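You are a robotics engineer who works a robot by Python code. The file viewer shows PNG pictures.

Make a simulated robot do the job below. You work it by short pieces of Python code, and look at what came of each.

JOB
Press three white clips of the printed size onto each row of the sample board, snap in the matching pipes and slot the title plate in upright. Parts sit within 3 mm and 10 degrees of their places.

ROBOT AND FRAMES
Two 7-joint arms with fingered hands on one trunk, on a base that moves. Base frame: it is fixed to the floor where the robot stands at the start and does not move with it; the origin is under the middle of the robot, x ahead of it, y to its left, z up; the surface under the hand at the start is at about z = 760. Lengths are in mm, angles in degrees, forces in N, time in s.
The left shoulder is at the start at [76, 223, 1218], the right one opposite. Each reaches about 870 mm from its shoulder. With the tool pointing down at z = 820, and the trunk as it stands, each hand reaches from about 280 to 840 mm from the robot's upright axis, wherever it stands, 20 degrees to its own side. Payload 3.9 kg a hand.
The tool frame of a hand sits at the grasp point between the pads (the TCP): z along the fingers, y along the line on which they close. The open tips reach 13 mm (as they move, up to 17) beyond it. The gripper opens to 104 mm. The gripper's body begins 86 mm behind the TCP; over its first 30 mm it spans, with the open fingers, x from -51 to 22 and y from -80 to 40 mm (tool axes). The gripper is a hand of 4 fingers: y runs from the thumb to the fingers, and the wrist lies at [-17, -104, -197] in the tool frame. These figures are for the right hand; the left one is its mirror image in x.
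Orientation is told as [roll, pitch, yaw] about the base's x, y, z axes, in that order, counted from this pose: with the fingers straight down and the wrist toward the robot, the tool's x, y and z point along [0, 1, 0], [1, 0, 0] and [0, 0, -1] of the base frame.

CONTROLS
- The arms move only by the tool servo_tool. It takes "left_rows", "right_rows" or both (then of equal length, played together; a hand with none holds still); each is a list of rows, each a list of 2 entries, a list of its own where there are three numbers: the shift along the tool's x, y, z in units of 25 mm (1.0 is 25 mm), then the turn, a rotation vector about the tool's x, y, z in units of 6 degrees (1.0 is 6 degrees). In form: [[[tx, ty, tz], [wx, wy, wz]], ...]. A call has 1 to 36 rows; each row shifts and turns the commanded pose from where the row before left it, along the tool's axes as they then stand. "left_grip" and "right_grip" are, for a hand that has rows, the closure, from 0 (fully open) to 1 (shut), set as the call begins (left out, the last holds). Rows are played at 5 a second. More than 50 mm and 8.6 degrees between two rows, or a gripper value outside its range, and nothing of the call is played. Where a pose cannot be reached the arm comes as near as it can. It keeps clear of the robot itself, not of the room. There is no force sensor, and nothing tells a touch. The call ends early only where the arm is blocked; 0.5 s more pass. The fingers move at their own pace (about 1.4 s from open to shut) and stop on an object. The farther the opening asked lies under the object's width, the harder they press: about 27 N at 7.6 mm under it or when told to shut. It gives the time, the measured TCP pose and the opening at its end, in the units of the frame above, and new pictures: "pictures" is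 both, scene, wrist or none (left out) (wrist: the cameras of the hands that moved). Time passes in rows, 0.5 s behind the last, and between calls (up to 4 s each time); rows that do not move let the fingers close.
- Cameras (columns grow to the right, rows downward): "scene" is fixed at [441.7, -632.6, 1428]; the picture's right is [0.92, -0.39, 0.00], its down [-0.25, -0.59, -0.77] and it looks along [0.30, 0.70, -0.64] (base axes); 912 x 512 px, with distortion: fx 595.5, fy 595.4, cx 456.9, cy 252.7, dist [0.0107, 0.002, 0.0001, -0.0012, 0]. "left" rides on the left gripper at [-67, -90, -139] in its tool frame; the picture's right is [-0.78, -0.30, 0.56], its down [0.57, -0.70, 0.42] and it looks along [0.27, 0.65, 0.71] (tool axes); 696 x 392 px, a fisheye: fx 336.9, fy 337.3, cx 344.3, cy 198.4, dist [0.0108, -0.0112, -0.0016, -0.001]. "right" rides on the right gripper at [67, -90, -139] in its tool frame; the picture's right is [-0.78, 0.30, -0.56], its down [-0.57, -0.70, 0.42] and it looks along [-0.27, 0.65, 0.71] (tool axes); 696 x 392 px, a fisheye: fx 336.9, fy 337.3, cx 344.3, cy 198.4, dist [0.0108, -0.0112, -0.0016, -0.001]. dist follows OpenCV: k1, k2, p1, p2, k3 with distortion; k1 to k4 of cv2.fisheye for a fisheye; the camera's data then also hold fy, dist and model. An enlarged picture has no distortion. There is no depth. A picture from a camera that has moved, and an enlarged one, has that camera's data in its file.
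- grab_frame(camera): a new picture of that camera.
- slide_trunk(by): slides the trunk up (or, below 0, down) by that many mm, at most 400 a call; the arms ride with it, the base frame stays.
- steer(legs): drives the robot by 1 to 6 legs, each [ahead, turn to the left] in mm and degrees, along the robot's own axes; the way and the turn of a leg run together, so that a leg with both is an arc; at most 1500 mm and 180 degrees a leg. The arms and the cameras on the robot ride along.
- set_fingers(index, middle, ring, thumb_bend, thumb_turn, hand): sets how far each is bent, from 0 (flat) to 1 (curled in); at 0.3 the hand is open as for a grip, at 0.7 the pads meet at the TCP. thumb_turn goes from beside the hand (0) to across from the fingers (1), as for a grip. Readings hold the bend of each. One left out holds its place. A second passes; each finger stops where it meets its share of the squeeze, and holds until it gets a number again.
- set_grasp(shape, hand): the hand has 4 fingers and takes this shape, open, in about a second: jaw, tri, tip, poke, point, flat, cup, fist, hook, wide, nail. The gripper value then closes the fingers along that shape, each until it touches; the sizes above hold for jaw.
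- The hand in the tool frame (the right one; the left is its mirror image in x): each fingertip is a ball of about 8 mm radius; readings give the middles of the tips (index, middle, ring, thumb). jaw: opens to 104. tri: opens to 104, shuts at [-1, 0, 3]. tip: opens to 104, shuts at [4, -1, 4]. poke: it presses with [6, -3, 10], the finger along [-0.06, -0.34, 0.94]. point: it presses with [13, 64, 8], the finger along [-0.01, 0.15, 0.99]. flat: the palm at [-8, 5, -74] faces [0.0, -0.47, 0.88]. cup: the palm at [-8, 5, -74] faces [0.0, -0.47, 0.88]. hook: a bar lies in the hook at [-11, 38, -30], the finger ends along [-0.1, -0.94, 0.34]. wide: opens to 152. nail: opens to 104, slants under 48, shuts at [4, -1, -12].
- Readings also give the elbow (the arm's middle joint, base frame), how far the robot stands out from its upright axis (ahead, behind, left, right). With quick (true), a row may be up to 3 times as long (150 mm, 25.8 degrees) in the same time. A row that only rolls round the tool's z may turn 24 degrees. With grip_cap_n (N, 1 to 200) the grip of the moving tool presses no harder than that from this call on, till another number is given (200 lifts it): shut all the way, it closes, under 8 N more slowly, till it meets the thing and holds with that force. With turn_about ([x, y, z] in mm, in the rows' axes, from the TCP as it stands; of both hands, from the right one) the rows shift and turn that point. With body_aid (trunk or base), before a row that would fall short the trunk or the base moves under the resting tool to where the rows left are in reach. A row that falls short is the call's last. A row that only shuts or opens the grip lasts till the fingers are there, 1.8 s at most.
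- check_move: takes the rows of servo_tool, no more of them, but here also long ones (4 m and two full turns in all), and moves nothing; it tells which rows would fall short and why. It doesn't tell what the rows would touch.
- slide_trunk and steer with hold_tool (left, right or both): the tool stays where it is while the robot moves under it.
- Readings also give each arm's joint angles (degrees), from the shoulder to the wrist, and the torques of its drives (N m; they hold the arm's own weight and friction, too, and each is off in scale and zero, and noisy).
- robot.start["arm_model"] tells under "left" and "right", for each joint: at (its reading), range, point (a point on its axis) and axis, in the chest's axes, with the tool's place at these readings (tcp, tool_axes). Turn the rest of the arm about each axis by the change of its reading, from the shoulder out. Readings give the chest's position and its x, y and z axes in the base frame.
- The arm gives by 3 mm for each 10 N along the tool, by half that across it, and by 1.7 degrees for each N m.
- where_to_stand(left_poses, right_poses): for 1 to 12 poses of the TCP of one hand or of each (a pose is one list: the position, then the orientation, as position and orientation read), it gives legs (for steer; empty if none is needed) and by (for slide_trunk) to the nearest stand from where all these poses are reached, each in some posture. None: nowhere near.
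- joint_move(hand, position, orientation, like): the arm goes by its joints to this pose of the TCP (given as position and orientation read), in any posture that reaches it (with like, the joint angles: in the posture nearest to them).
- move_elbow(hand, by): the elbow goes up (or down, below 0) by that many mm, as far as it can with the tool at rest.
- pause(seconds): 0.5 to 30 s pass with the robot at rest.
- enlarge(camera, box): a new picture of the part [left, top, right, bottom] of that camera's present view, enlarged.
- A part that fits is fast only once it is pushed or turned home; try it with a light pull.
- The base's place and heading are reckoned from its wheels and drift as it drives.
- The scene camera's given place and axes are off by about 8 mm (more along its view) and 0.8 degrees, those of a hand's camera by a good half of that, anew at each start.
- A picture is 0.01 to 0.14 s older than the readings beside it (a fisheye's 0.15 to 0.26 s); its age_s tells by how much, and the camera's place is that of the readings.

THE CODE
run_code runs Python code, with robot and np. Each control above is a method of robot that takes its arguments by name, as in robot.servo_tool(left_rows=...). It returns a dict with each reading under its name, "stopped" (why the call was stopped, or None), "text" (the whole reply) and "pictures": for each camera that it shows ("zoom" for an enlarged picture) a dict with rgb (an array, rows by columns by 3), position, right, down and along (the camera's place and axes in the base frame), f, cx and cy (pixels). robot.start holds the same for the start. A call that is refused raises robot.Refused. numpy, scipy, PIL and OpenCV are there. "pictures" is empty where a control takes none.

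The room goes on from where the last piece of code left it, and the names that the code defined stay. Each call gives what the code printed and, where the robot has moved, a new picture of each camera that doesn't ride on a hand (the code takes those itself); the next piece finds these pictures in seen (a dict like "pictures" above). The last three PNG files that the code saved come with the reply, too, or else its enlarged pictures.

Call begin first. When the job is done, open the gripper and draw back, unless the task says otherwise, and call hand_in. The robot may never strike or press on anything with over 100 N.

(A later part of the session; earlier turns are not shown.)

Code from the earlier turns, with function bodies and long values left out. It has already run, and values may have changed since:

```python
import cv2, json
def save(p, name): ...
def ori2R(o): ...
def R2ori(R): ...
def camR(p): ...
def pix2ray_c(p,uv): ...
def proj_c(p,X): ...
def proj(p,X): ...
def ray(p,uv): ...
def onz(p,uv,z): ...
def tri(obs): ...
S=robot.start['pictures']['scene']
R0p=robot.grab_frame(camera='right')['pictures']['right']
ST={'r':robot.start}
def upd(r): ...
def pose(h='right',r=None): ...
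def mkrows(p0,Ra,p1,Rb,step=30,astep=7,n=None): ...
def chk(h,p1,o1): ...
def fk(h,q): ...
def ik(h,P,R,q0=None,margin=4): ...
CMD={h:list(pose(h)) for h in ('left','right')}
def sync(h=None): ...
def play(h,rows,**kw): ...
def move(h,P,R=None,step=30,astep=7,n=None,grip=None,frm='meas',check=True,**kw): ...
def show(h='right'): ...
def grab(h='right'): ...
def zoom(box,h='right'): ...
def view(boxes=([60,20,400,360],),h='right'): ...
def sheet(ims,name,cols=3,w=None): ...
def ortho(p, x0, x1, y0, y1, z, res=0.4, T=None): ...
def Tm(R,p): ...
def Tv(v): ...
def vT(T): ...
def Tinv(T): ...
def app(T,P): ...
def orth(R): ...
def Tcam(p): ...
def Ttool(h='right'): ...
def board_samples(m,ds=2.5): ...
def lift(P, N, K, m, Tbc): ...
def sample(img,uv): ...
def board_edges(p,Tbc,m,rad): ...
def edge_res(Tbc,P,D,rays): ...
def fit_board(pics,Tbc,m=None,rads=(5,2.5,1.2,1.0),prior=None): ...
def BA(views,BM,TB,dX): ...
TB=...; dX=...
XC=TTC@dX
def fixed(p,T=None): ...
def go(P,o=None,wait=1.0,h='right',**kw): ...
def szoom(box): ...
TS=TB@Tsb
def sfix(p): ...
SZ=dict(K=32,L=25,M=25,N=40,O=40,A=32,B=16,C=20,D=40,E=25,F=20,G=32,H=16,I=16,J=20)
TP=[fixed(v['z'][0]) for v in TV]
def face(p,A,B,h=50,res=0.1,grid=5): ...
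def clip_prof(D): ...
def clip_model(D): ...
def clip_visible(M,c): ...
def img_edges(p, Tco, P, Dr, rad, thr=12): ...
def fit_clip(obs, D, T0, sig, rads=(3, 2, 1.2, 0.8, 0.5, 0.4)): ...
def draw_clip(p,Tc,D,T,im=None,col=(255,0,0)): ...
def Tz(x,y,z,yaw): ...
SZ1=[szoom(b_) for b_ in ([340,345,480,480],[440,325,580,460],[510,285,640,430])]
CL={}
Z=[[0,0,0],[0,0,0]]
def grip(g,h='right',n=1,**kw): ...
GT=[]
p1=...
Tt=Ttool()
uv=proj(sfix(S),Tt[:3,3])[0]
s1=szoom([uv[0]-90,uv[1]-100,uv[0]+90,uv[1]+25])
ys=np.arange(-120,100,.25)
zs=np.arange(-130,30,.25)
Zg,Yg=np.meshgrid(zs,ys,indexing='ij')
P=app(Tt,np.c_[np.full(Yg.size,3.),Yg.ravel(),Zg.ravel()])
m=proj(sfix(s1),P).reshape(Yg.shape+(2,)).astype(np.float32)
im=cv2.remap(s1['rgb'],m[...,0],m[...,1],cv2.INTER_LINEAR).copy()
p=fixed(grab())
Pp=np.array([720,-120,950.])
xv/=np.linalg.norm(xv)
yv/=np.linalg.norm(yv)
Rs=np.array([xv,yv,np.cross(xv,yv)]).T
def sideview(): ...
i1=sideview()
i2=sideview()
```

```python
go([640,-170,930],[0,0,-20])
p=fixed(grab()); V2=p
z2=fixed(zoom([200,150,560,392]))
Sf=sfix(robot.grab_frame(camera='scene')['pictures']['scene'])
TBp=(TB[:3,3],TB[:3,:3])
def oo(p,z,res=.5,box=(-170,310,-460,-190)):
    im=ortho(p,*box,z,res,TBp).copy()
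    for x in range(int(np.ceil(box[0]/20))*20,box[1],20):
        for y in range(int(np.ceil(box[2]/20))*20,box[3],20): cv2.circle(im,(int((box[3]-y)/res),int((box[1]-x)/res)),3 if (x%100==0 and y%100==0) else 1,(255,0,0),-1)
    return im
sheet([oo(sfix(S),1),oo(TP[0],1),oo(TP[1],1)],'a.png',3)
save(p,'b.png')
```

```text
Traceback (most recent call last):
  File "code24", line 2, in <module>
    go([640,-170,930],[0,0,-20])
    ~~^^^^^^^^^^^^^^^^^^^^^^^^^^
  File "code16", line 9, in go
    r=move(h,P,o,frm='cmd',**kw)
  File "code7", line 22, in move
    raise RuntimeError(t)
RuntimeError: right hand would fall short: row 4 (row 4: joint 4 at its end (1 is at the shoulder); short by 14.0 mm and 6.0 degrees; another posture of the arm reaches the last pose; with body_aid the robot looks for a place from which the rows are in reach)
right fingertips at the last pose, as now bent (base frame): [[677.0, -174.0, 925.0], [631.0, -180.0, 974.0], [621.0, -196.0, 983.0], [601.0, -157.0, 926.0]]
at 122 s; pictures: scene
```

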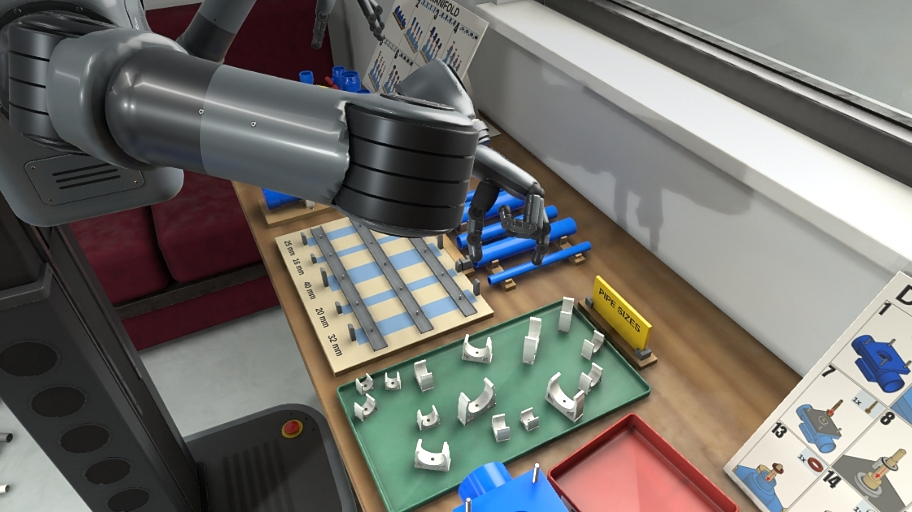

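```python
go([690,-190,920],[0,0,-20])
p=fixed(grab()); V2=p
z2=fixed(zoom([200,150,560,392]))
TBp=(TB[:3,3],TB[:3,:3])
def oo(p,z,res=.5,box=(-170,310,-460,-190)):
    im=ortho(p,*box,z,res,TBp).copy()
    for x in range(int(np.ceil(box[0]/20))*20,box[1],20):
        for y in range(int(np.ceil(box[2]/20))*20,box[3],20): cv2.circle(im,(int((box[3]-y)/res),int((box[1]-x)/res)),3 if (x%100==0 and y%100==0) else 1,(255,0,0),-1)
    return im
sheet([oo(sfix(S),1),oo(TP[0],1),oo(TP[1],1)],'a.png',3)
save(p,'b.png')
def Tchest(): 
    r=ST['r']; return Tm(np.array(r['chest axes']).T,r['chest position'])
def reach(P,R,dz=0,q0=None):
    T=Tchest(); T[2,3]+=dz; Ti=Tinv(T); return ik('right',app(Ti,P),Ti[:3,:3]@R,q0)
for k in CL:
    v=vT(CL[k]); y=(v[5]+90-11+60)%180-60; s=k
    for yy in (y,y+180):
        if yy>165: continue
        for dz in (0,80):
            for z in (780,840):
                q,e=reach([v[0],v[1],z],ori2R([0,0,yy]),dz); s+=f' | {yy:.0f} dz{dz} z{z}: e{e:.0f} q4 {q[3]:.0f}'
    print(s)
```

```text
A | -44 dz0 z780: e0 q4 117 | -44 dz0 z840: e0 q4 125 | -44 dz80 z780: e0 q4 103 | -44 dz80 z840: e0 q4 114 | 136 dz0 z780: e0 q4 95 | 136 dz0 z840: e0 q4 102 | 136 dz80 z780: e0 q4 81 | 136 dz80 z840: e0 q4 92
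B | 83 dz0 z780: e0 q4 92 | 83 dz0 z840: e0 q4 99 | 83 dz80 z780: e0 q4 78 | 83 dz80 z840: e0 q4 89
C | 70 dz0 z780: e0 q4 105 | 70 dz0 z840: e0 q4 112 | 70 dz80 z780: e0 q4 92 | 70 dz80 z840: e0 q4 102
D | 4 dz0 z780: e0 q4 126 | 4 dz0 z840: e0 q4 135 | 4 dz80 z780: e0 q4 112 | 4 dz80 z840: e0 q4 123
E | 79 dz0 z780: e0 q4 124 | 79 dz0 z840: e0 q4 132 | 79 dz80 z780: e0 q4 112 | 79 dz80 z840: e0 q4 122
F | -13 dz0 z780: e0 q4 133 | -13 dz0 z840: e0 q4 140 | -13 dz80 z780: e0 q4 117 | -13 dz80 z840: e0 q4 129
G | -41 dz0 z780: e0 q4 131 | -41 dz0 z840: e2 q4 140 | -41 dz80 z780: e0 q4 116 | -41 dz80 z840: e0 q4 127 | 139 dz0 z780: e0 q4 108 | 139 dz0 z840: e0 q4 114 | 139 dz80 z780: e0 q4 95 | 139 dz80 z840: e0 q4 105
H | -28 dz0 z780: e0 q4 135 | -28 dz0 z840: e6 q4 140 | -28 dz80 z780: e0 q4 119 | -28 dz80 z840: e0 q4 130 | 152 dz0 z780: e0 q4 120 | 152 dz0 z840: e0 q4 128 | 152 dz80 z780: e0 q4 108 | 152 dz80 z840: e0 q4 117
I | 4 dz0 z780: e0 q4 139 | 4 dz0 z840: e23 q4 140 | 4 dz80 z780: e0 q4 123 | 4 dz80 z840: e0 q4 135
J | 15 dz0 z780: e0 q4 140 | 15 dz0 z840: e0 q4 140 | 15 dz80 z780: e0 q4 124 | 15 dz80 z840: e0 q4 137
K | 41 dz0 z780: e0 q4 92 | 41 dz0 z840: e0 q4 100 | 41 dz80 z780: e0 q4 79 | 41 dz80 z840: e0 q4 89
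L | 13 dz0 z780: e0 q4 93 | 13 dz0 z840: e0 q4 101 | 13 dz80 z780: e0 q4 79 | 13 dz80 z840: e0 q4 90
M | 12 dz0 z780: e0 q4 98 | 12 dz0 z840: e0 q4 105 | 12 dz80 z780: e0 q4 85 | 12 dz80 z840: e0 q4 95
N | 40 dz0 z780: e0 q4 107 | 40 dz0 z840: e0 q4 114 | 40 dz80 z780: e0 q4 94 | 40 dz80 z840: e0 q4 104
O | 99 dz0 z780: e0 q4 72 | 99 dz0 z840: e0 q4 81 | 99 dz80 z780: e0 q4 54 | 99 dz80 z840: e0 q4 69
at 125 s; pictures: scene, a.png, b.png
```

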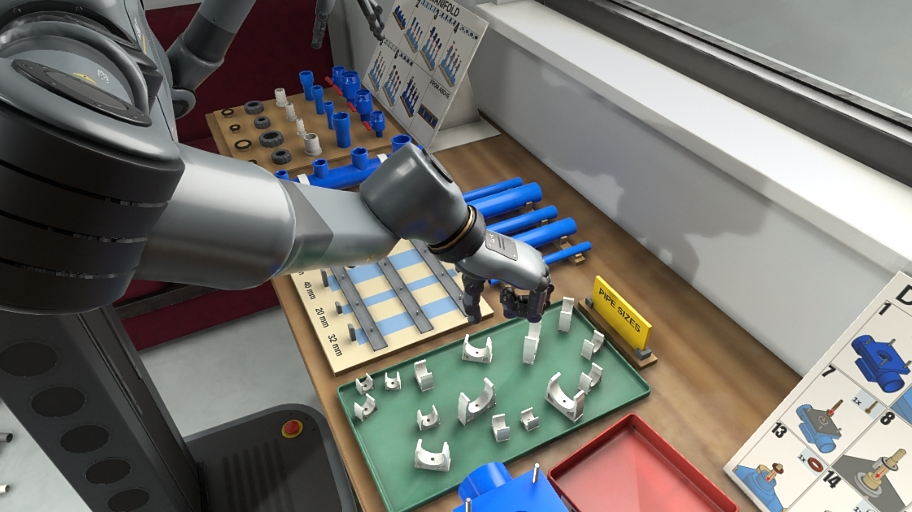

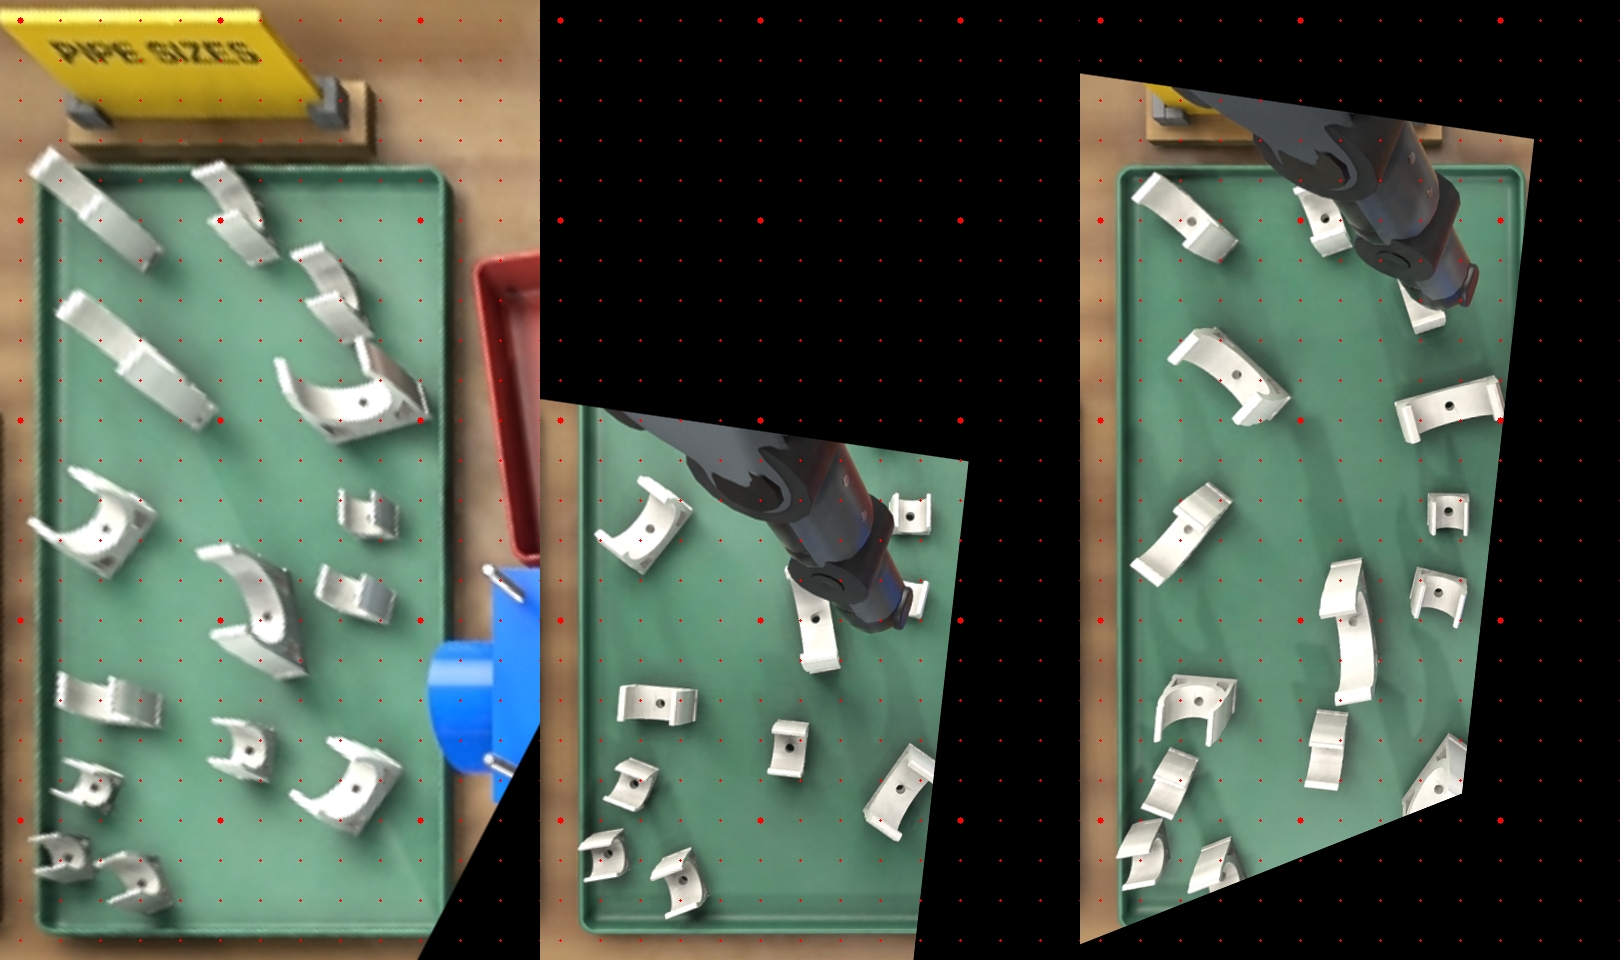

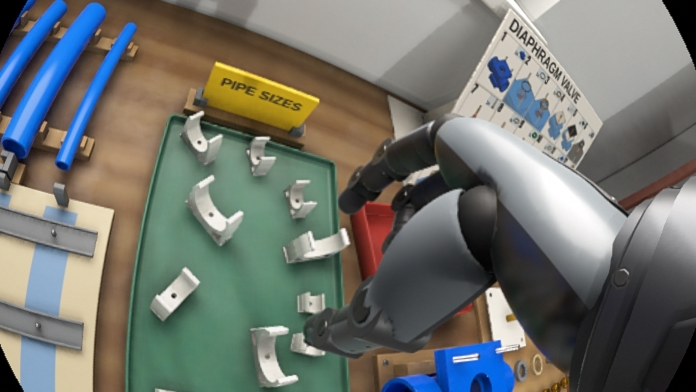

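```python
Sx=sfix(S); TBi=Tinv(TB)
for o in ([(Sx,[537,465]),(V2,[454,351])],[(Sx,[537,465]),(V2,[454,359])],[(Sx,[485,463]),(V2,[385,382])]):
    X,e=tri(o); print(X,app(TBi,X),e)
def hand_balls(w):
    d=(w-35.5)/2; xi=8.8+d*0.12
    ch=[[(0,-26.7-d,2.5,8),(0,-34-.78*d,-18,10),(0,-38-.25*d,-54,13),(0,-25,-90,16)],[(0,-32-d,7,4),(0,-32-d,6,4)],
        [(xi,24.5+d,3.5,8),(xi+1,32.5+.75*d,-11,9),(12,37+.47*d,-37,10),(13,33,-80,11)],[(xi,29+d,7,4),(xi,29+d,6,4)],
        [(-11,33,-80,10),(-11,32,-31,10),(-11,2,-31,9),(-11,-3,-46,8)],[(-35,28,-85,10),(-34,24,-38,10),(-31,-4,-42,9),(-30,-7,-54,8)],
        [(-25,-60,-115,28),(-25,20,-105,25)],[(67,-90,-139,30),(0,-90,-150,40)]]
    B=[]
    for c_ in ch:
        c_=np.array(c_,float)
        for a_,b_ in zip(c_[:-1],c_[1:]):
            n=max(2,int(np.linalg.norm(a_[:3]-b_[:3])/3)); B+=list(a_+(b_-a_)*np.linspace(0,1,n)[:,None])
    return np.array(B)
from scipy.spatial import cKDTree
def boxpts(x0,x1,y0,y1,z0,z1,s=2):
    g=np.meshgrid(*[np.linspace(a_,b_,max(2,int((b_-a_)/s)+1)) for a_,b_ in ((x0,x1),(y0,y1),(z0,z1))]); return np.stack([a_.ravel() for a_ in g],1)
FIX=app(TB,np.vstack([boxpts(-156,-152,-413,-209,-5,1),boxpts(223,227,-413,-209,-5,1),boxpts(-156,227,-213,-209,-5,1),boxpts(-156,227,-413,-409,-5,1),
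    boxpts(250,258,-352,-238,0,62,3),boxpts(240,268,-372,-222,-5,14,3),boxpts(-85,-10,-480,-435,0,75,5),boxpts(-100,20,-560,-470,0,130,6)]))
def clip_pts(D): 
    M=clip_model(D); return M['P'][M['K']<2]
WID=lambda D: 1.245*D
HC={16:11.5,20:12.5,25:14.5,32:18,40:24}     # height of the touch above the foot
def grasp_T(D,flip=False,tilt=0):
    # tool pose in the clip frame
    w=WID(D); xi=8.8+(w-35.5)/2*0.12; ti=np.array([xi,w/2+7.2,4.0]); tt=np.array([0,-w/2-8.5,2.6])
    y=ti-tt; y[2]=0; y/=np.linalg.norm(y); z=np.array([0,0,-1.]); x=np.cross(y,z)
    mid=(ti+tt)/2+y*0.4; Ttc=Tm(np.array([x,y,z]).T,mid)@Tv([0,0,0,0,tilt,0])@Tv([0,0,-HC[D],0,0,180 if flip else 0])
    return Tinv(Ttc)
def clearance(Tt,w,pts,up=40):
    B=hand_balls(w); kd=cKDTree(pts); m=99
    for dz in np.arange(0,up+1,4):
        dd,_=kd.query(app(Tt,B[:,:3])+[0,0,dz]); m=min(m,(dd-B[:,3]).min())
    return m
def pick_clear(k,flip,left,extra=10):
    pts=np.vstack([FIX]+[app(CL[j],clip_pts(SZ[j])) for j in left if j!=k]); Tt=CL[k]@grasp_T(SZ[k],flip)
    return R2ori(Tt[:3,:3])[2],clearance(Tt,WID(SZ[k])+extra,pts)
for k in CL: print(k,SZ[k],[np.round(pick_clear(k,f,list(CL)),1) for f in (False,True)])
```

```text
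[ 647.22 -349.02  857.76] [  -7.04 -473.95   85.31] [0.31965453725340304, 0.31965453725314197]
[ 643.19 -349.25  858.38] [ -11.08 -473.85   85.93] [3.332541803746891, 3.3325418037470618]
[ 615.95 -301.83  812.23] [ -34.27 -424.32   39.79] [6.957602213833567, 6.957602213833479]
A 32 [array([-42.5,   3.1]), array([137.5,   4.9])]
B 16 [array([ 81.5, -11.8]), array([-98.5,   3.4])]
C 20 [array([69.8, -7.9]), array([-110.2,   -6.4])]
D 40 [array([ 6.2, 10.5]), array([-173.8,   12.5])]
E 25 [array([79.7, -0.7]), array([-100.3,   -2.4])]
F 20 [array([-12.9,  -2. ]), array([167.1,  -3.2])]
G 32 [array([-39.4,  11.3]), array([140.6,  -8.6])]
H 16 [array([-29.2,  -6.5]), array([150.8,  -6.9])]
I 16 [array([ 2.4, -3.3]), array([-177.6,   -2.5])]
J 20 [array([14.2, -4.5]), array([-165.8,   -5.5])]
K 32 [array([42.7, -0.3]), array([-137.3,    0.4])]
L 25 [array([13.6, -3.6]), array([-166.4,   -2.3])]
M 25 [array([12.3,  8.9]), array([-167.7,    7.8])]
N 40 [array([43. , 20.2]), array([-137. ,   21.9])]
O 40 [array([-78.4,   5.9]), array([101.6,   6.9])]
at 125 s; pictures: none, as the robot has not moved
```

```python
def best_pick(k,left,extra=8):
    o=[pick_clear(k,f,left,extra)+(f,) for f in (False,True)]; o=[x for x in o if -50<x[0]<155]
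    return max(o,key=lambda x:x[1])
left=list(CL)
for k in CL: print(k,'alone',np.round(best_pick(k,[k]),1))
while left:
    sc={k:best_pick(k,left) for k in left}
    good=[k for k in left if sc[k][1]>3]
    k=min(good,key=lambda k:(SZ[k],-sc[k][1])) if good else max(left,key=lambda k:sc[k][1])
    print(k,SZ[k],np.round(sc[k],1)); left.remove(k)
```

```text
A alone [137.5   5.4   1. ]
B alone [ 81.5 -11.8   0. ]
C alone [69.8 -7.6  0. ]
D alone [ 6.2 61.   0. ]
E alone [79.7  0.3  0. ]
F alone [-12.9  50.4   0. ]
G alone [-39.4  11.3   0. ]
H alone [150.8   4.9   1. ]
I alone [ 2.4 -3.2  0. ]
J alone [14.2 -4.4  0. ]
K alone [42.7 -0.3  0. ]
L alone [13.6 -3.6  0. ]
M alone [12.3 25.6  0. ]
N alone [43.  24.9  0. ]
O alone [101.6   6.8   1. ]
M 25 [12.3  9.6  0. ]
G 32 [-39.4  11.3   0. ]
A 32 [137.5   5.4   1. ]
N 40 [43.  20.2  0. ]
D 40 [ 6.2 11.2  0. ]
F 20 [-12.9  40.2   0. ]
O 40 [101.6   6.8   1. ]
E 25 [79.7  0.3  0. ]
K 32 [42.7 -0.3  0. ]
I 16 [ 2.4 -3.2  0. ]
H 16 [150.8   4.9   1. ]
L 25 [13.6 -3.6  0. ]
J 20 [14.2 -4.4  0. ]
C 20 [69.8 -7.6  0. ]
B 16 [ 81.5 -11.8   0. ]
at 125 s; pictures: none, as the robot has not moved
```

```python
FIX=app(TB,np.vstack([boxpts(-156,-152,-413,-209,-5,1),boxpts(223,227,-413,-209,-5,1),boxpts(-156,227,-213,-209,-5,1),boxpts(-156,227,-413,-409,-5,1),
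    boxpts(250,258,-352,-238,0,62,3),boxpts(240,268,-372,-222,-5,14,3),boxpts(-85,-10,-480,-422,0,60,5),boxpts(-110,5,-560,-465,0,88,6)]))
def boardpose(boxes=([60,20,400,360],)):
    ps=[zoom(b_) for b_ in boxes]; Tbc,idx,rays,e=fit_board(ps,TBi@Tcam(ps[0])@dX,rads=(3,1.5,1.0))
    return Tbc,len(idx),e,ps
def zoom_at(Pc,size=70):
    u,v=proj_c(R0p,Pc)[0]; u=np.clip(u,size/2,696-size/2); v=np.clip(v,size/2,392-size/2)
    return zoom([u-size/2,v-size/2,u+size/2,v+size/2])
go([690,-100,920],[0,0,30],wait=0)
SV=[]
for P,o in [([620,120,850],[0,0,84]),([620,120,850],[0,0,10])]:
    go(P,o); Tbc,n,e,ps=boardpose(); print(n,e,vT(Tinv(TBi@Tcam(ps[0])@dX)@Tbc))
    z=zoom_at(app(Tinv(Tbc),[0,0,3]),58); SV.append((z,Tbc,ps[0]))
ims=[]
for z,Tbc,_ in SV:
    im=z['rgb'].copy()
    for h_,r_ in ((1,2),(5,2),(7,1)):
        t=np.linspace(0,6.28,24); 
        for u,v in proj_c(z,app(Tinv(Tbc),np.c_[r_*np.cos(t),r_*np.sin(t),np.full(24,h_)])): cv2.circle(im,(int(u*8),int(v*8)),8,(255,0,0),-1,cv2.LINE_AA,3)
    ims.append(im)
sheet(ims,'a.png',2)
```

```text
535 0.10456860216401243 [ 0.09 -0.19  0.05  0.09  0.03  0.07]
534 0.18081218238290286 [-0.09 -0.4  -0.13  0.02  0.03  0.05]
at 134 s; pictures: scene, a.png
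```

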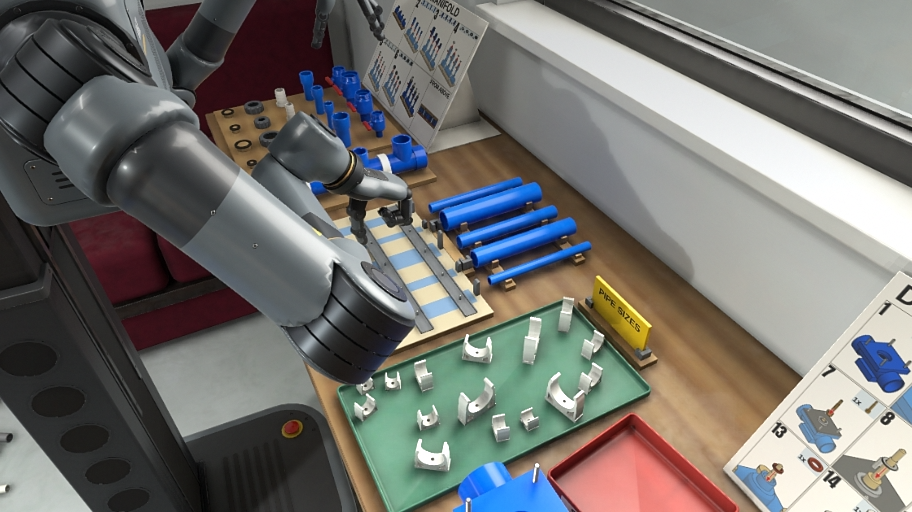

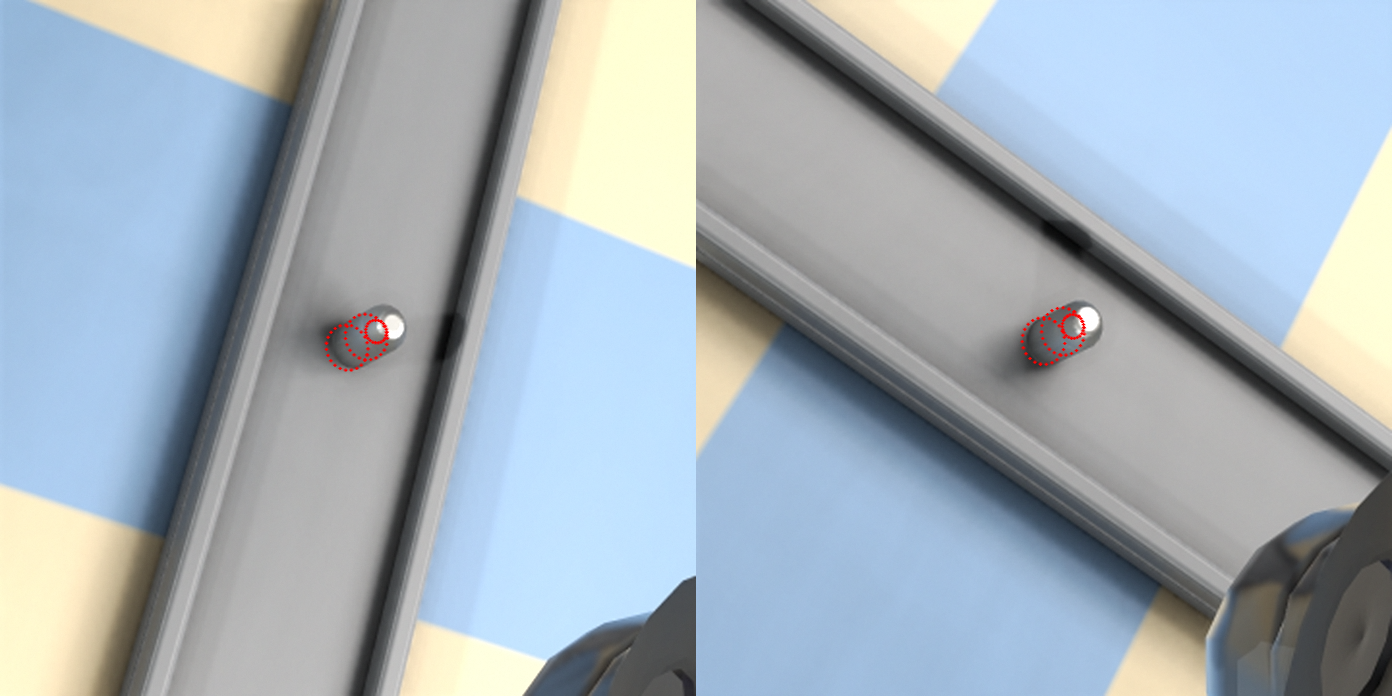

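```python
print(tri([(fixed(SV[0][0],SV[0][1]),[393,326]),(fixed(SV[1][0],SV[1][1]),[1087-696,319])]))
FV=[]
for P,o in [([700,60,880],[0,0,40]),([740,170,880],[0,0,84]),([700,170,880],[0,0,10])]:
    go(P,o); Tbc,n,e,ps=boardpose(); print(n,e,vT(Tinv(TBi@Tcam(ps[0])@dX)@Tbc))
    zs=[fixed(zoom_at(app(Tinv(Tbc),[110,y,12]),110),Tbc) for y in (66,-55)]; FV.append(zs)
sheet([z for zs in FV for z in zs][0::2],'a.png',3,660); sheet([z for zs in FV for z in zs][1::2],'b.png',3,660)
```

```text
(array([ 0.26, -0.08,  9.61]), [0.14724925589678498, 0.14724925589679344])
674 0.12389403597187071 [-0.01 -0.47  0.42 -0.08 -0.08 -0.04]
515 0.16753292194326974 [-0.01  1.31  0.57  0.06 -0.03  0.09]
336 0.18984297079388535 [-0.05  0.41  0.26 -0.03 -0.05 -0.01]
at 143 s; pictures: scene, a.png, b.png
```

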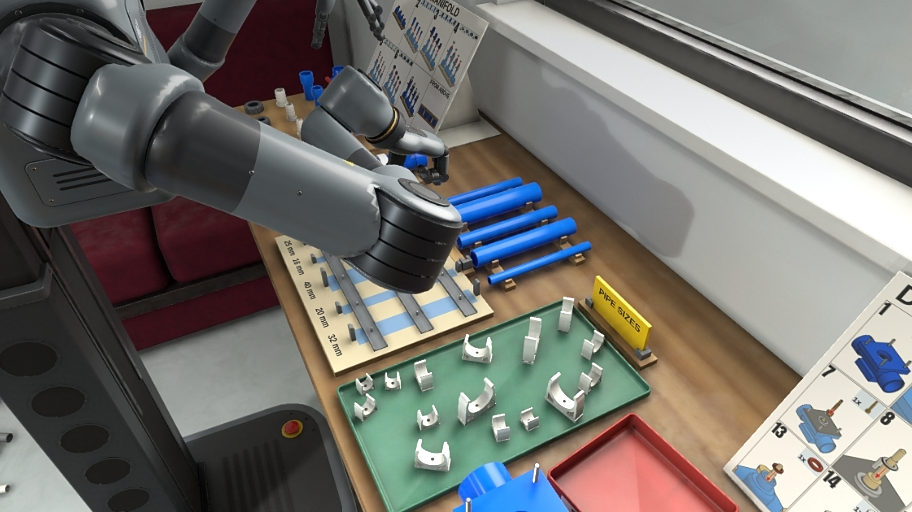

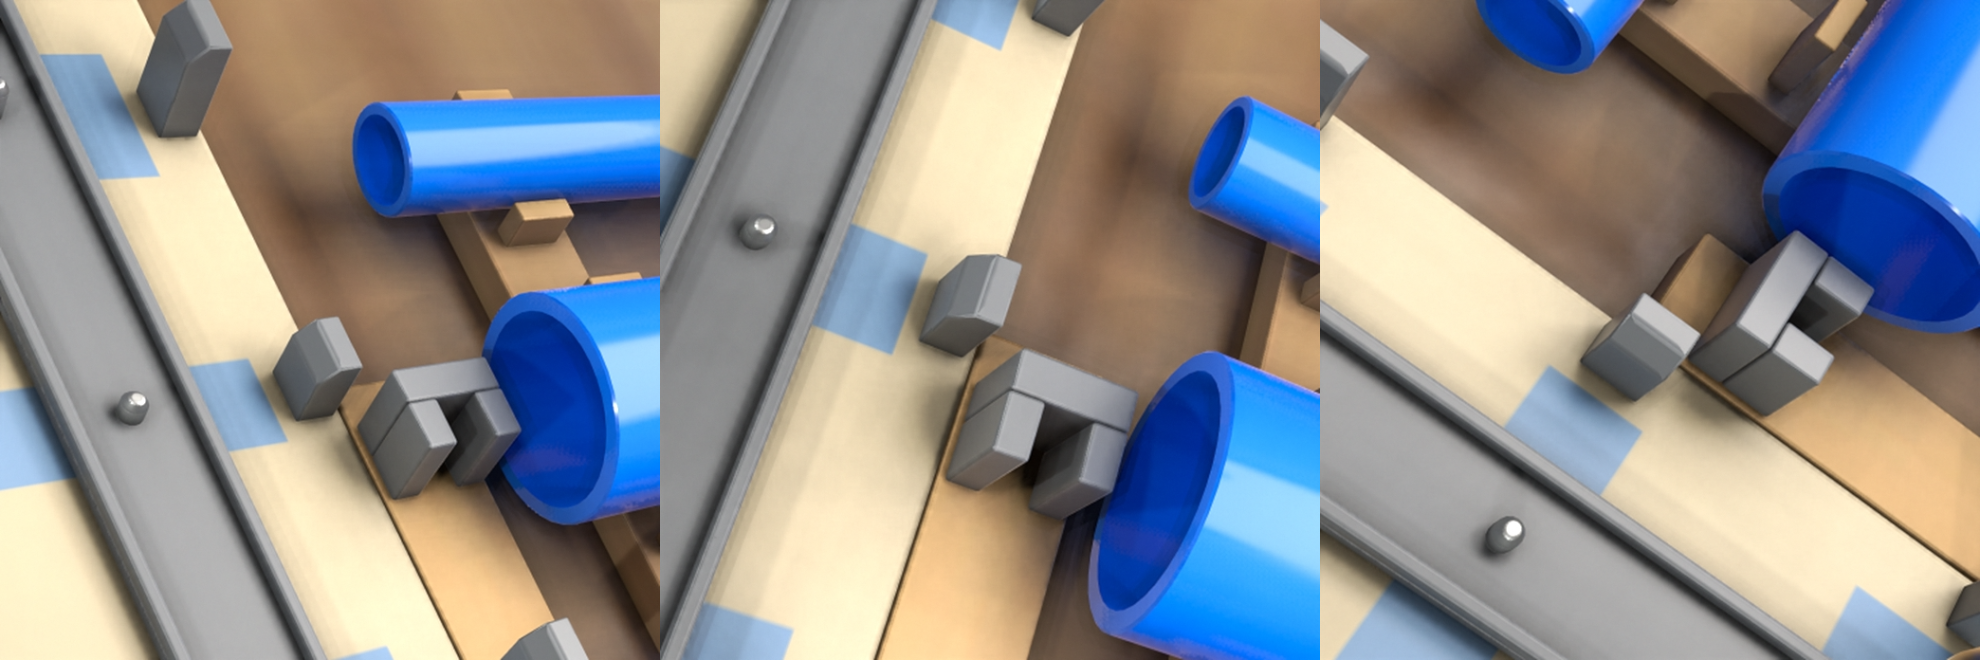

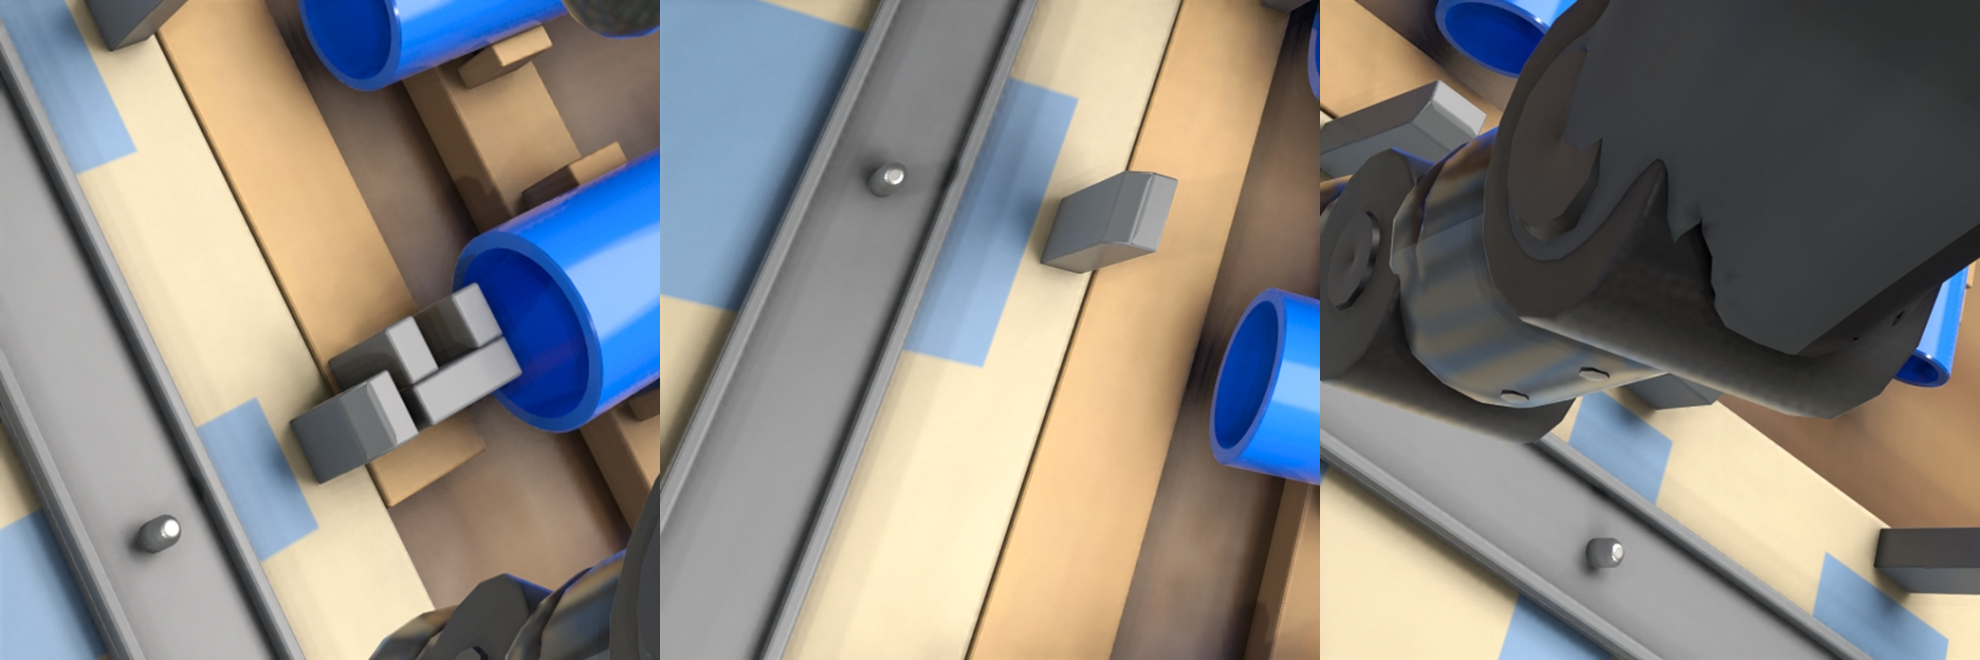

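```python
k_=696/660
def t3(col,pts):
    return tri([(FV[i][col],[(u-660*i)*k_,v*k_]) for i,(u,v) in pts.items()])
def pr(n,r): print(n,r[0],np.round(r[1],2))
pr('stud16 far',t3(0,{0:(137,402),1:(763,227),2:(1513,529)}))
pr('post16 top far-right',t3(0,{0:(362,367),1:(1003,325),2:(1699,332)}))
pr('post16 foot near-right',t3(0,{0:(301,420),1:(920,340),2:(1632,400)}))
pr('bracketL near block, top slot corner',t3(0,{0:(457,443),1:(1026,459),2:(1834,358)}))
pr('bracketL far block, top slot corner',t3(0,{0:(502,435),1:(1078,479),2:(1858,316)}))
pr('bracketL far block outer',t3(0,{0:(521,426),1:(1113,492),2:(1874,290)}))
pr('bracketL end block near-left',t3(0,{0:(396,371),1:(1022,349),2:(1737,329)}))
pr('bracketL slot end near',t3(0,{0:(434,398),1:(1044,402),2:(1795,325)}))
pr('bracketL foot',t3(0,{0:(391,498),1:(947,478),2:(1766,417)}))
for n,uv in dict(a=(409,316),b=(438,366),c=(452,294),d=(480,348),e=(412,385),f=(521,372)).items(): print(n,onz(FV[0][1],np.array(uv)*k_,15))
pr('post40 top',t3(1,{1:(1177,178),2:(1440,81)}))
print(onz(FV[1][1],np.array([[1042-660,263],[1080-660,273]])*k_,0))
```

```text
stud16 far [75.08 66.51  5.82] [0.1  0.11 0.04]
post16 top far-right [108.11  62.1   14.78] [0.12 0.23 0.11]
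post16 foot near-right [101.59  62.04  -0.08] [0.56 0.08 0.54]
bracketL near block, top slot corner [115.8   44.4   17.78] [0.16 0.25 0.2 ]
bracketL far block, top slot corner [123.75  44.33  17.83] [0.66 0.21 0.5 ]
bracketL far block outer [128.39  44.58  18.22] [0.36 0.43 0.37]
bracketL end block near-left [110.62  58.39  18.4 ] [0.44 0.19 0.61]
bracketL slot end near [115.27  52.17  19.18] [0.38 0.36 0.17]
bracketL foot [110.82  44.57   0.57] [0.23 0.42 0.29]
a [[117.37 -59.54  15.  ]]
b [[117.99 -67.71  15.  ]]
c [[125.72 -59.56  15.  ]]
d [[125.84 -68.34  15.  ]]
e [[112.7  -68.28  15.  ]]
f [[130.42 -74.26  15.  ]]
post40 top [107.42   4.83  35.96] [0.18 0.18]
[[101.7   -4.78   0.  ]
 [107.85  -4.8    0.  ]]
at 143 s; pictures: none, as the robot has not moved
```

```python
XCi=Tinv(XC)
def Tcmd(): return Tm(CMD['right'][1],CMD['right'][0])
def goT(T,**kw): return go(T[:3,3],T[:3,:3],**kw)
def up(T,dz): T=T.copy(); T[2,3]+=dz; return T
def g_of(w): return float(np.clip(1-(w+1)/104,0,1))
def draw_tips(p,im):
    for t in (ST['r']['right_fingertips'][0],ST['r']['right_fingertips'][3]):
        Pc=app(XCi,t); u,v=proj_c(p,Pc)[0]; cv2.circle(im,(int(u),int(v)),int(8*p['f']/Pc[2]),(0,255,0),1,cv2.LINE_AA)
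    return im
def see_clip(k,rads=(3,2,1.2,.8,.5,.4),sig=(3,3,.3,.1,.1,6)):
    # clip standing in the tray; returns the tool as it stands
    D=SZ[k]; Tc=Ttool()@XC
    z=zoom_at(app(Tinv(Tc),app(CL[k],[0,0,.55*D])),60+D*2.6); Tc=Tcam(z)@dX
    v=vT(CL[k]); T,n,nv=fit_clip([(z,Tc)],D,Tz(v[0],v[1],763.5,R2yaw(CL[k])),sig,rads)
    print(k,'moved',(T[:3,3]-CL[k][:3,3]),round(R2yaw(T)-R2yaw(CL[k]),1),'inliers',n,nv)
    im=draw_tips(z,draw_clip(z,Tc,D,T)); return T,Tc@XCi,im
def R2yaw(T): return float(np.degrees(np.arctan2(T[1,0],T[0,0])))
def correct(Tact,Tdes):
    C=Tcmd(); return Tm(Tdes[:3,:3]@Tact[:3,:3].T@C[:3,:3],C[:3,3]+Tdes[:3,3]-Tact[:3,3])
k='M'; flip=False; D=SZ[k]
Tg=CL[k]@grasp_T(D,flip)
goT(up(Tg,110),grip=g_of(WID(D)+12),wait=0)
goT(up(Tg,32))
T,Tact,im=see_clip(k); show(); print(ST['r']['right_fingertips'])
sheet([im],'a.png',1)
```

```text
M moved [-1.37 -1.65 -0.  ] -0.5 inliers 8 331
right 147.9 [803.5, -225.5, 810.4] [0.1, -0.1, 12.3] w 44.0 q [39.6, 83.9, -78.9, 103.1, 36.6, -19.7, 56.8]
[[8.6, 28.8, 4.0], [-10.8, -2.0, -45.1], [-30.0, -7.1, -54.1], [0.3, -31.1, 3.3]]
at 148 s; pictures: scene, a.png
```

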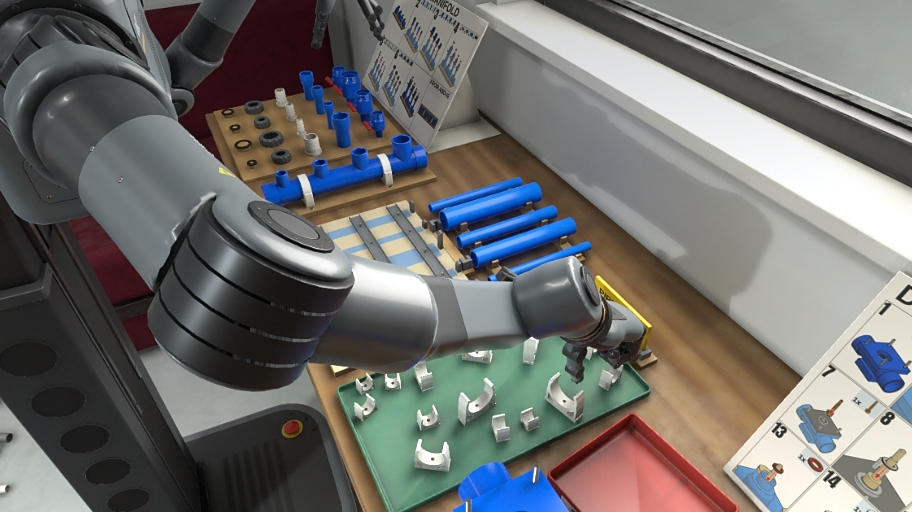

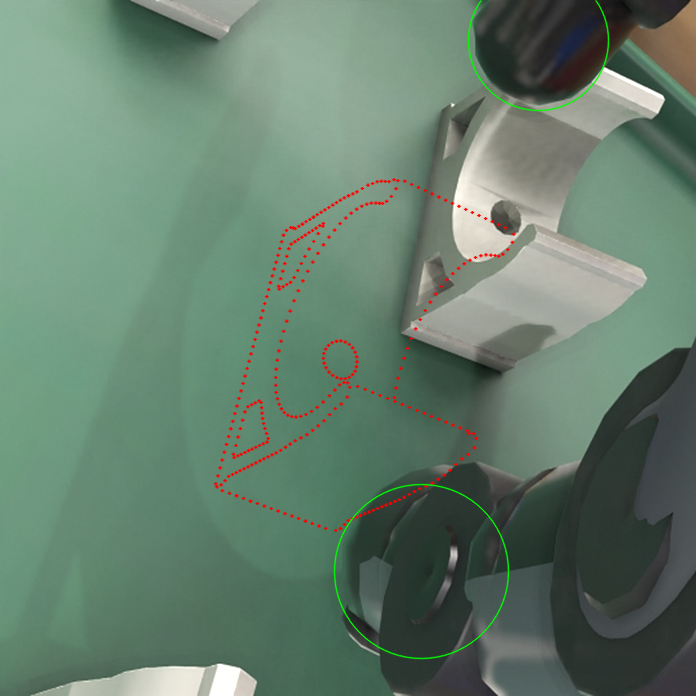

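```python
LOG=[]
def upd(r):
    if 'right_position' in r and 'left_position' in r: ST['r']=r
    else:
        d=dict(ST['r']); d.update(r); ST['r']=d
    LOG.append({k:v for k,v in r.items() if k!='pictures'}); return r
print(CMD['right'][0],Tg[:3,3], ST['r']['right_elbow'], ST['r']['chest position'])
pf=grab()
a=szoom([510,285,680,430])
goT(up(Tcmd(),80),step=15); show()
pf2=grab()
sheet([SZ1[2],a,pf,pf2],'a.png',2)
```

```text
[ 806.32 -225.4   813.3 ] [ 806.32 -225.4   781.3 ] [426.8, -360.4, 1198.3] [238.2, 131.0, 1220.2]
right 150.4 [804.6, -226.2, 892.5] [0.1, -0.1, 12.3] w 44.0 q [49.0, 93.7, -79.6, 113.2, 52.5, -24.9, 47.2]
at 150 s; pictures: scene, a.png
```

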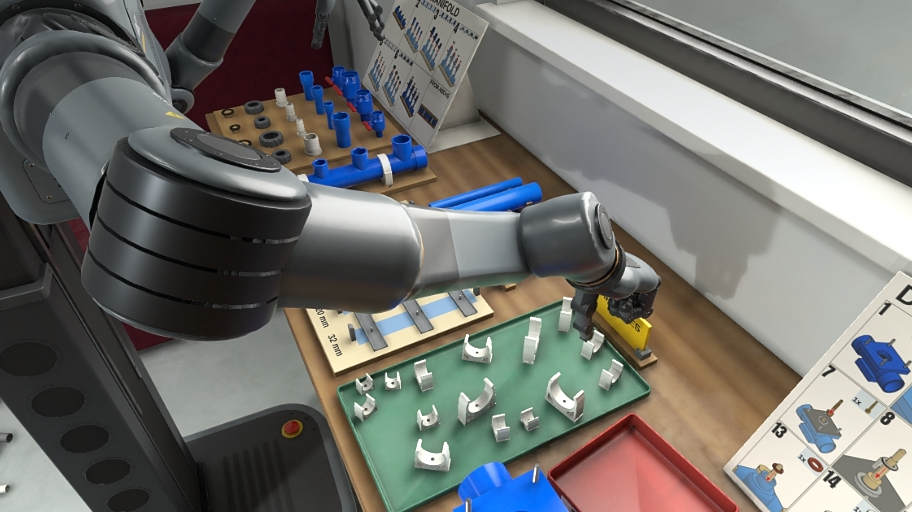

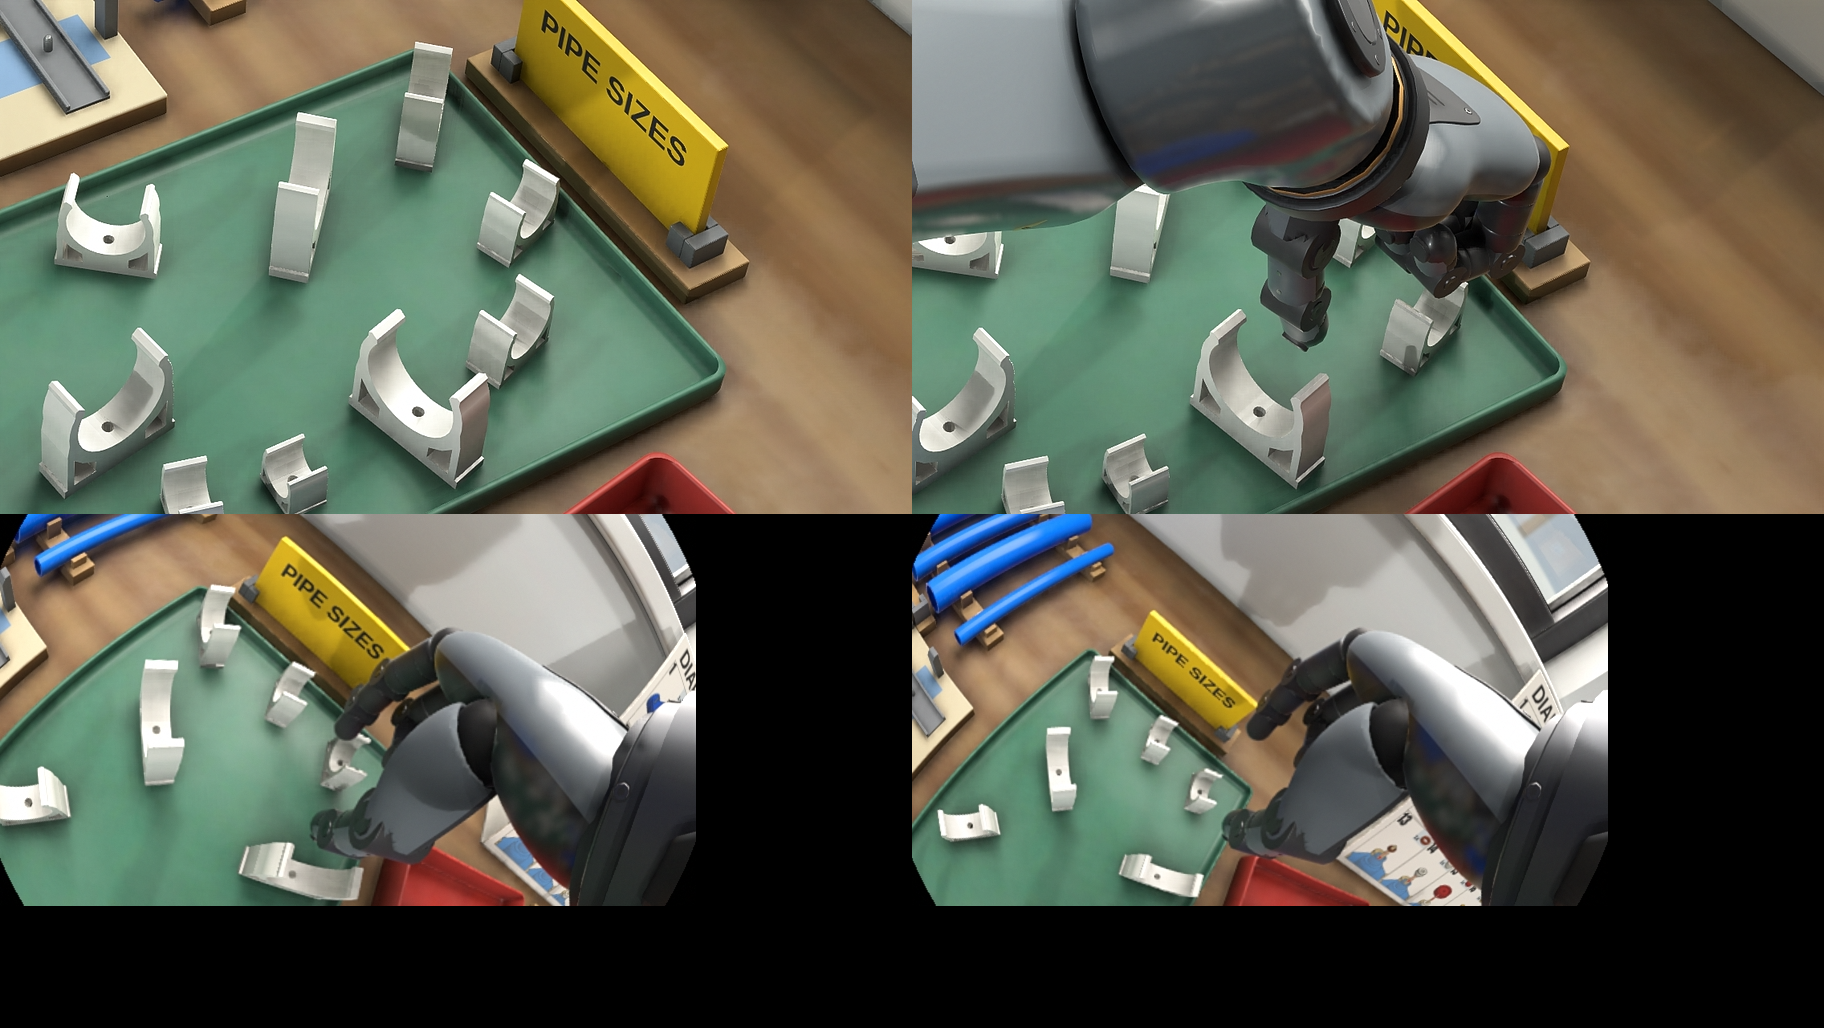

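```python
go([760,60,960],[0,0,12],step=25); show()
def tcp_from_board(p,Tguess):
    Tbc,idx,rays,e=fit_board([p],TBi@Tguess@XC,rads=(8,5,3,2)); return TB@Tbc@XCi,len(idx),e
for n in (3,1):
    p0=CMD['right'][0].copy()
    r=move('right',p0+[0,0,-78 if n==3 else -40],None,frm='cmd',n=n,pictures='wrist'); p=r['pictures']['right']
    T,m,e=tcp_from_board(p,Ttool()); print('age',p['age_s'],'pic',T[:3,3]-CMD['right'][0],m,e,'reading',pose()[0]-CMD['right'][0],r['time'])
    upd(robot.pause(seconds=1)); print(pose()[0]-CMD['right'][0])
    go(p0)
show()
```

```text
right 154.2 [760.6, 60.5, 959.7] [0.2, -0.1, 11.7] w 44.0 q [60.5, 65.2, -75.6, 130.8, 36.2, -68.7, 79.2]
age 0.183 pic [-0.96 -0.5   4.08] 364 0.17436712467101823 reading [-1.1 -1.4  1.5] 155.1
[-1.  -1.4  2. ]
age 0.196 pic [-1.92 -0.2   3.29] 405 0.22140064793285674 reading [-0.3  0.6  1.6] 158.8
[-0.5  0.7  1.8]
right 161.6 [756.6, 61.0, 960.5] [0.2, -0.1, 11.7] w 44.0 q [61.0, 65.6, -76.4, 131.6, 35.9, -68.8, 80.1]
at 162 s; pictures: scene
```

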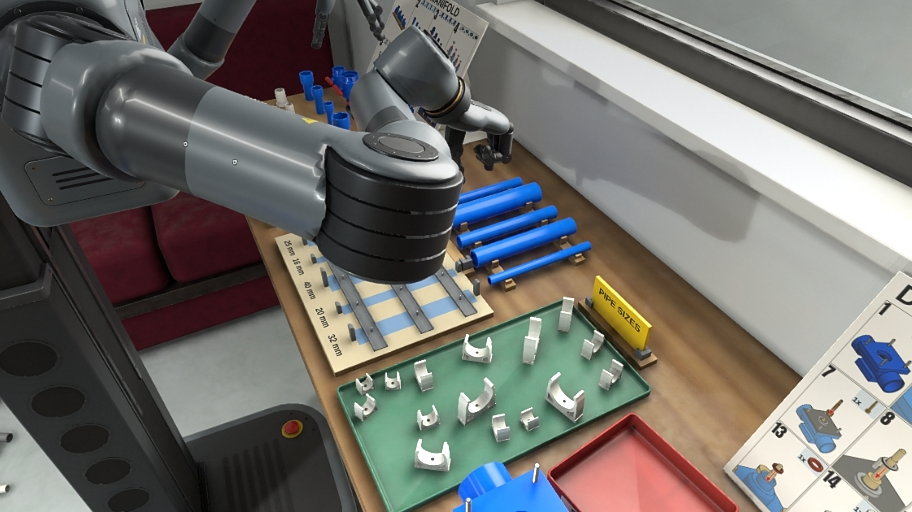

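```python
def resurvey(keys):
    ps=[szoom(b_) for b_ in ([340,345,480,480],[440,325,580,460],[510,285,650,430])]; ims=[p['rgb'].copy() for p in ps]
    for k in keys:
        x,y=CL[k][:2,3]; ob=[]
        for p in ps:
            u,w=proj_c(p,app(Tinv(TS),[x,y,775]))[0]
            if 25<u<887 and 25<w<490: ob.append((p,TS))
        T,n,nv=fit_clip(ob,SZ[k],Tz(x,y,763.5,R2yaw(CL[k])),[3,3,.01,.01,.01,10]); print(k,T[:2,3]-CL[k][:2,3],round(R2yaw(T)-R2yaw(CL[k]),1),n,nv)
        if n>0.35*nv: CL[k]=T
        for p,im in zip(ps,ims): draw_clip(p,TS,SZ[k],T,im)
    return ims
old=CL['M'].copy(); CL['M'][:2,3]=onz(sfix(S),[611,378],775)[0][:2]
ims=resurvey(list(CL)); print(CL['M'][:3,3]-old[:3,3]); sheet(ims[2:],'a.png',1)
r=upd(robot.move_elbow(hand='right',by=-150)); show(); print(r['right_elbow'],r['stopped'])
```

```text
A [ 0.01 -0.  ] -0.0 908 1278
B [ 0.01 -0.01] 0.0 371 552
C [0.   0.01] 0.0 354 574
D [-0.02 -0.01] 0.0 751 1212
E [ 0.   -0.01] 0.0 358 602
F [-0.    0.01] 0.0 497 740
G [ 0. -0.] 0.0 335 421
H [-0.    0.01] 0.0 344 412
I [-0.   -0.01] -0.0 253 353
J [-0.  0.] 0.0 237 311
K [ 0.01 -0.03] 0.1 223 350
L [0.02 0.  ] 0.0 374 614
M [0.19 1.75] 2.2 167 602
N [ 0.02 -0.  ] 0.0 435 736
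O [0.01 0.  ] 0.0 642 816
[27.55 -8.94  0.  ]
right 162.9 [756.5, 61.1, 960.5] [0.2, -0.1, 11.7] w 44.0 q [31.9, 45.9, -46.5, 128.7, 25.5, -85.6, 57.9]
[486.2, -264.1, 1053.1] None
at 163 s; pictures: scene, a.png
```

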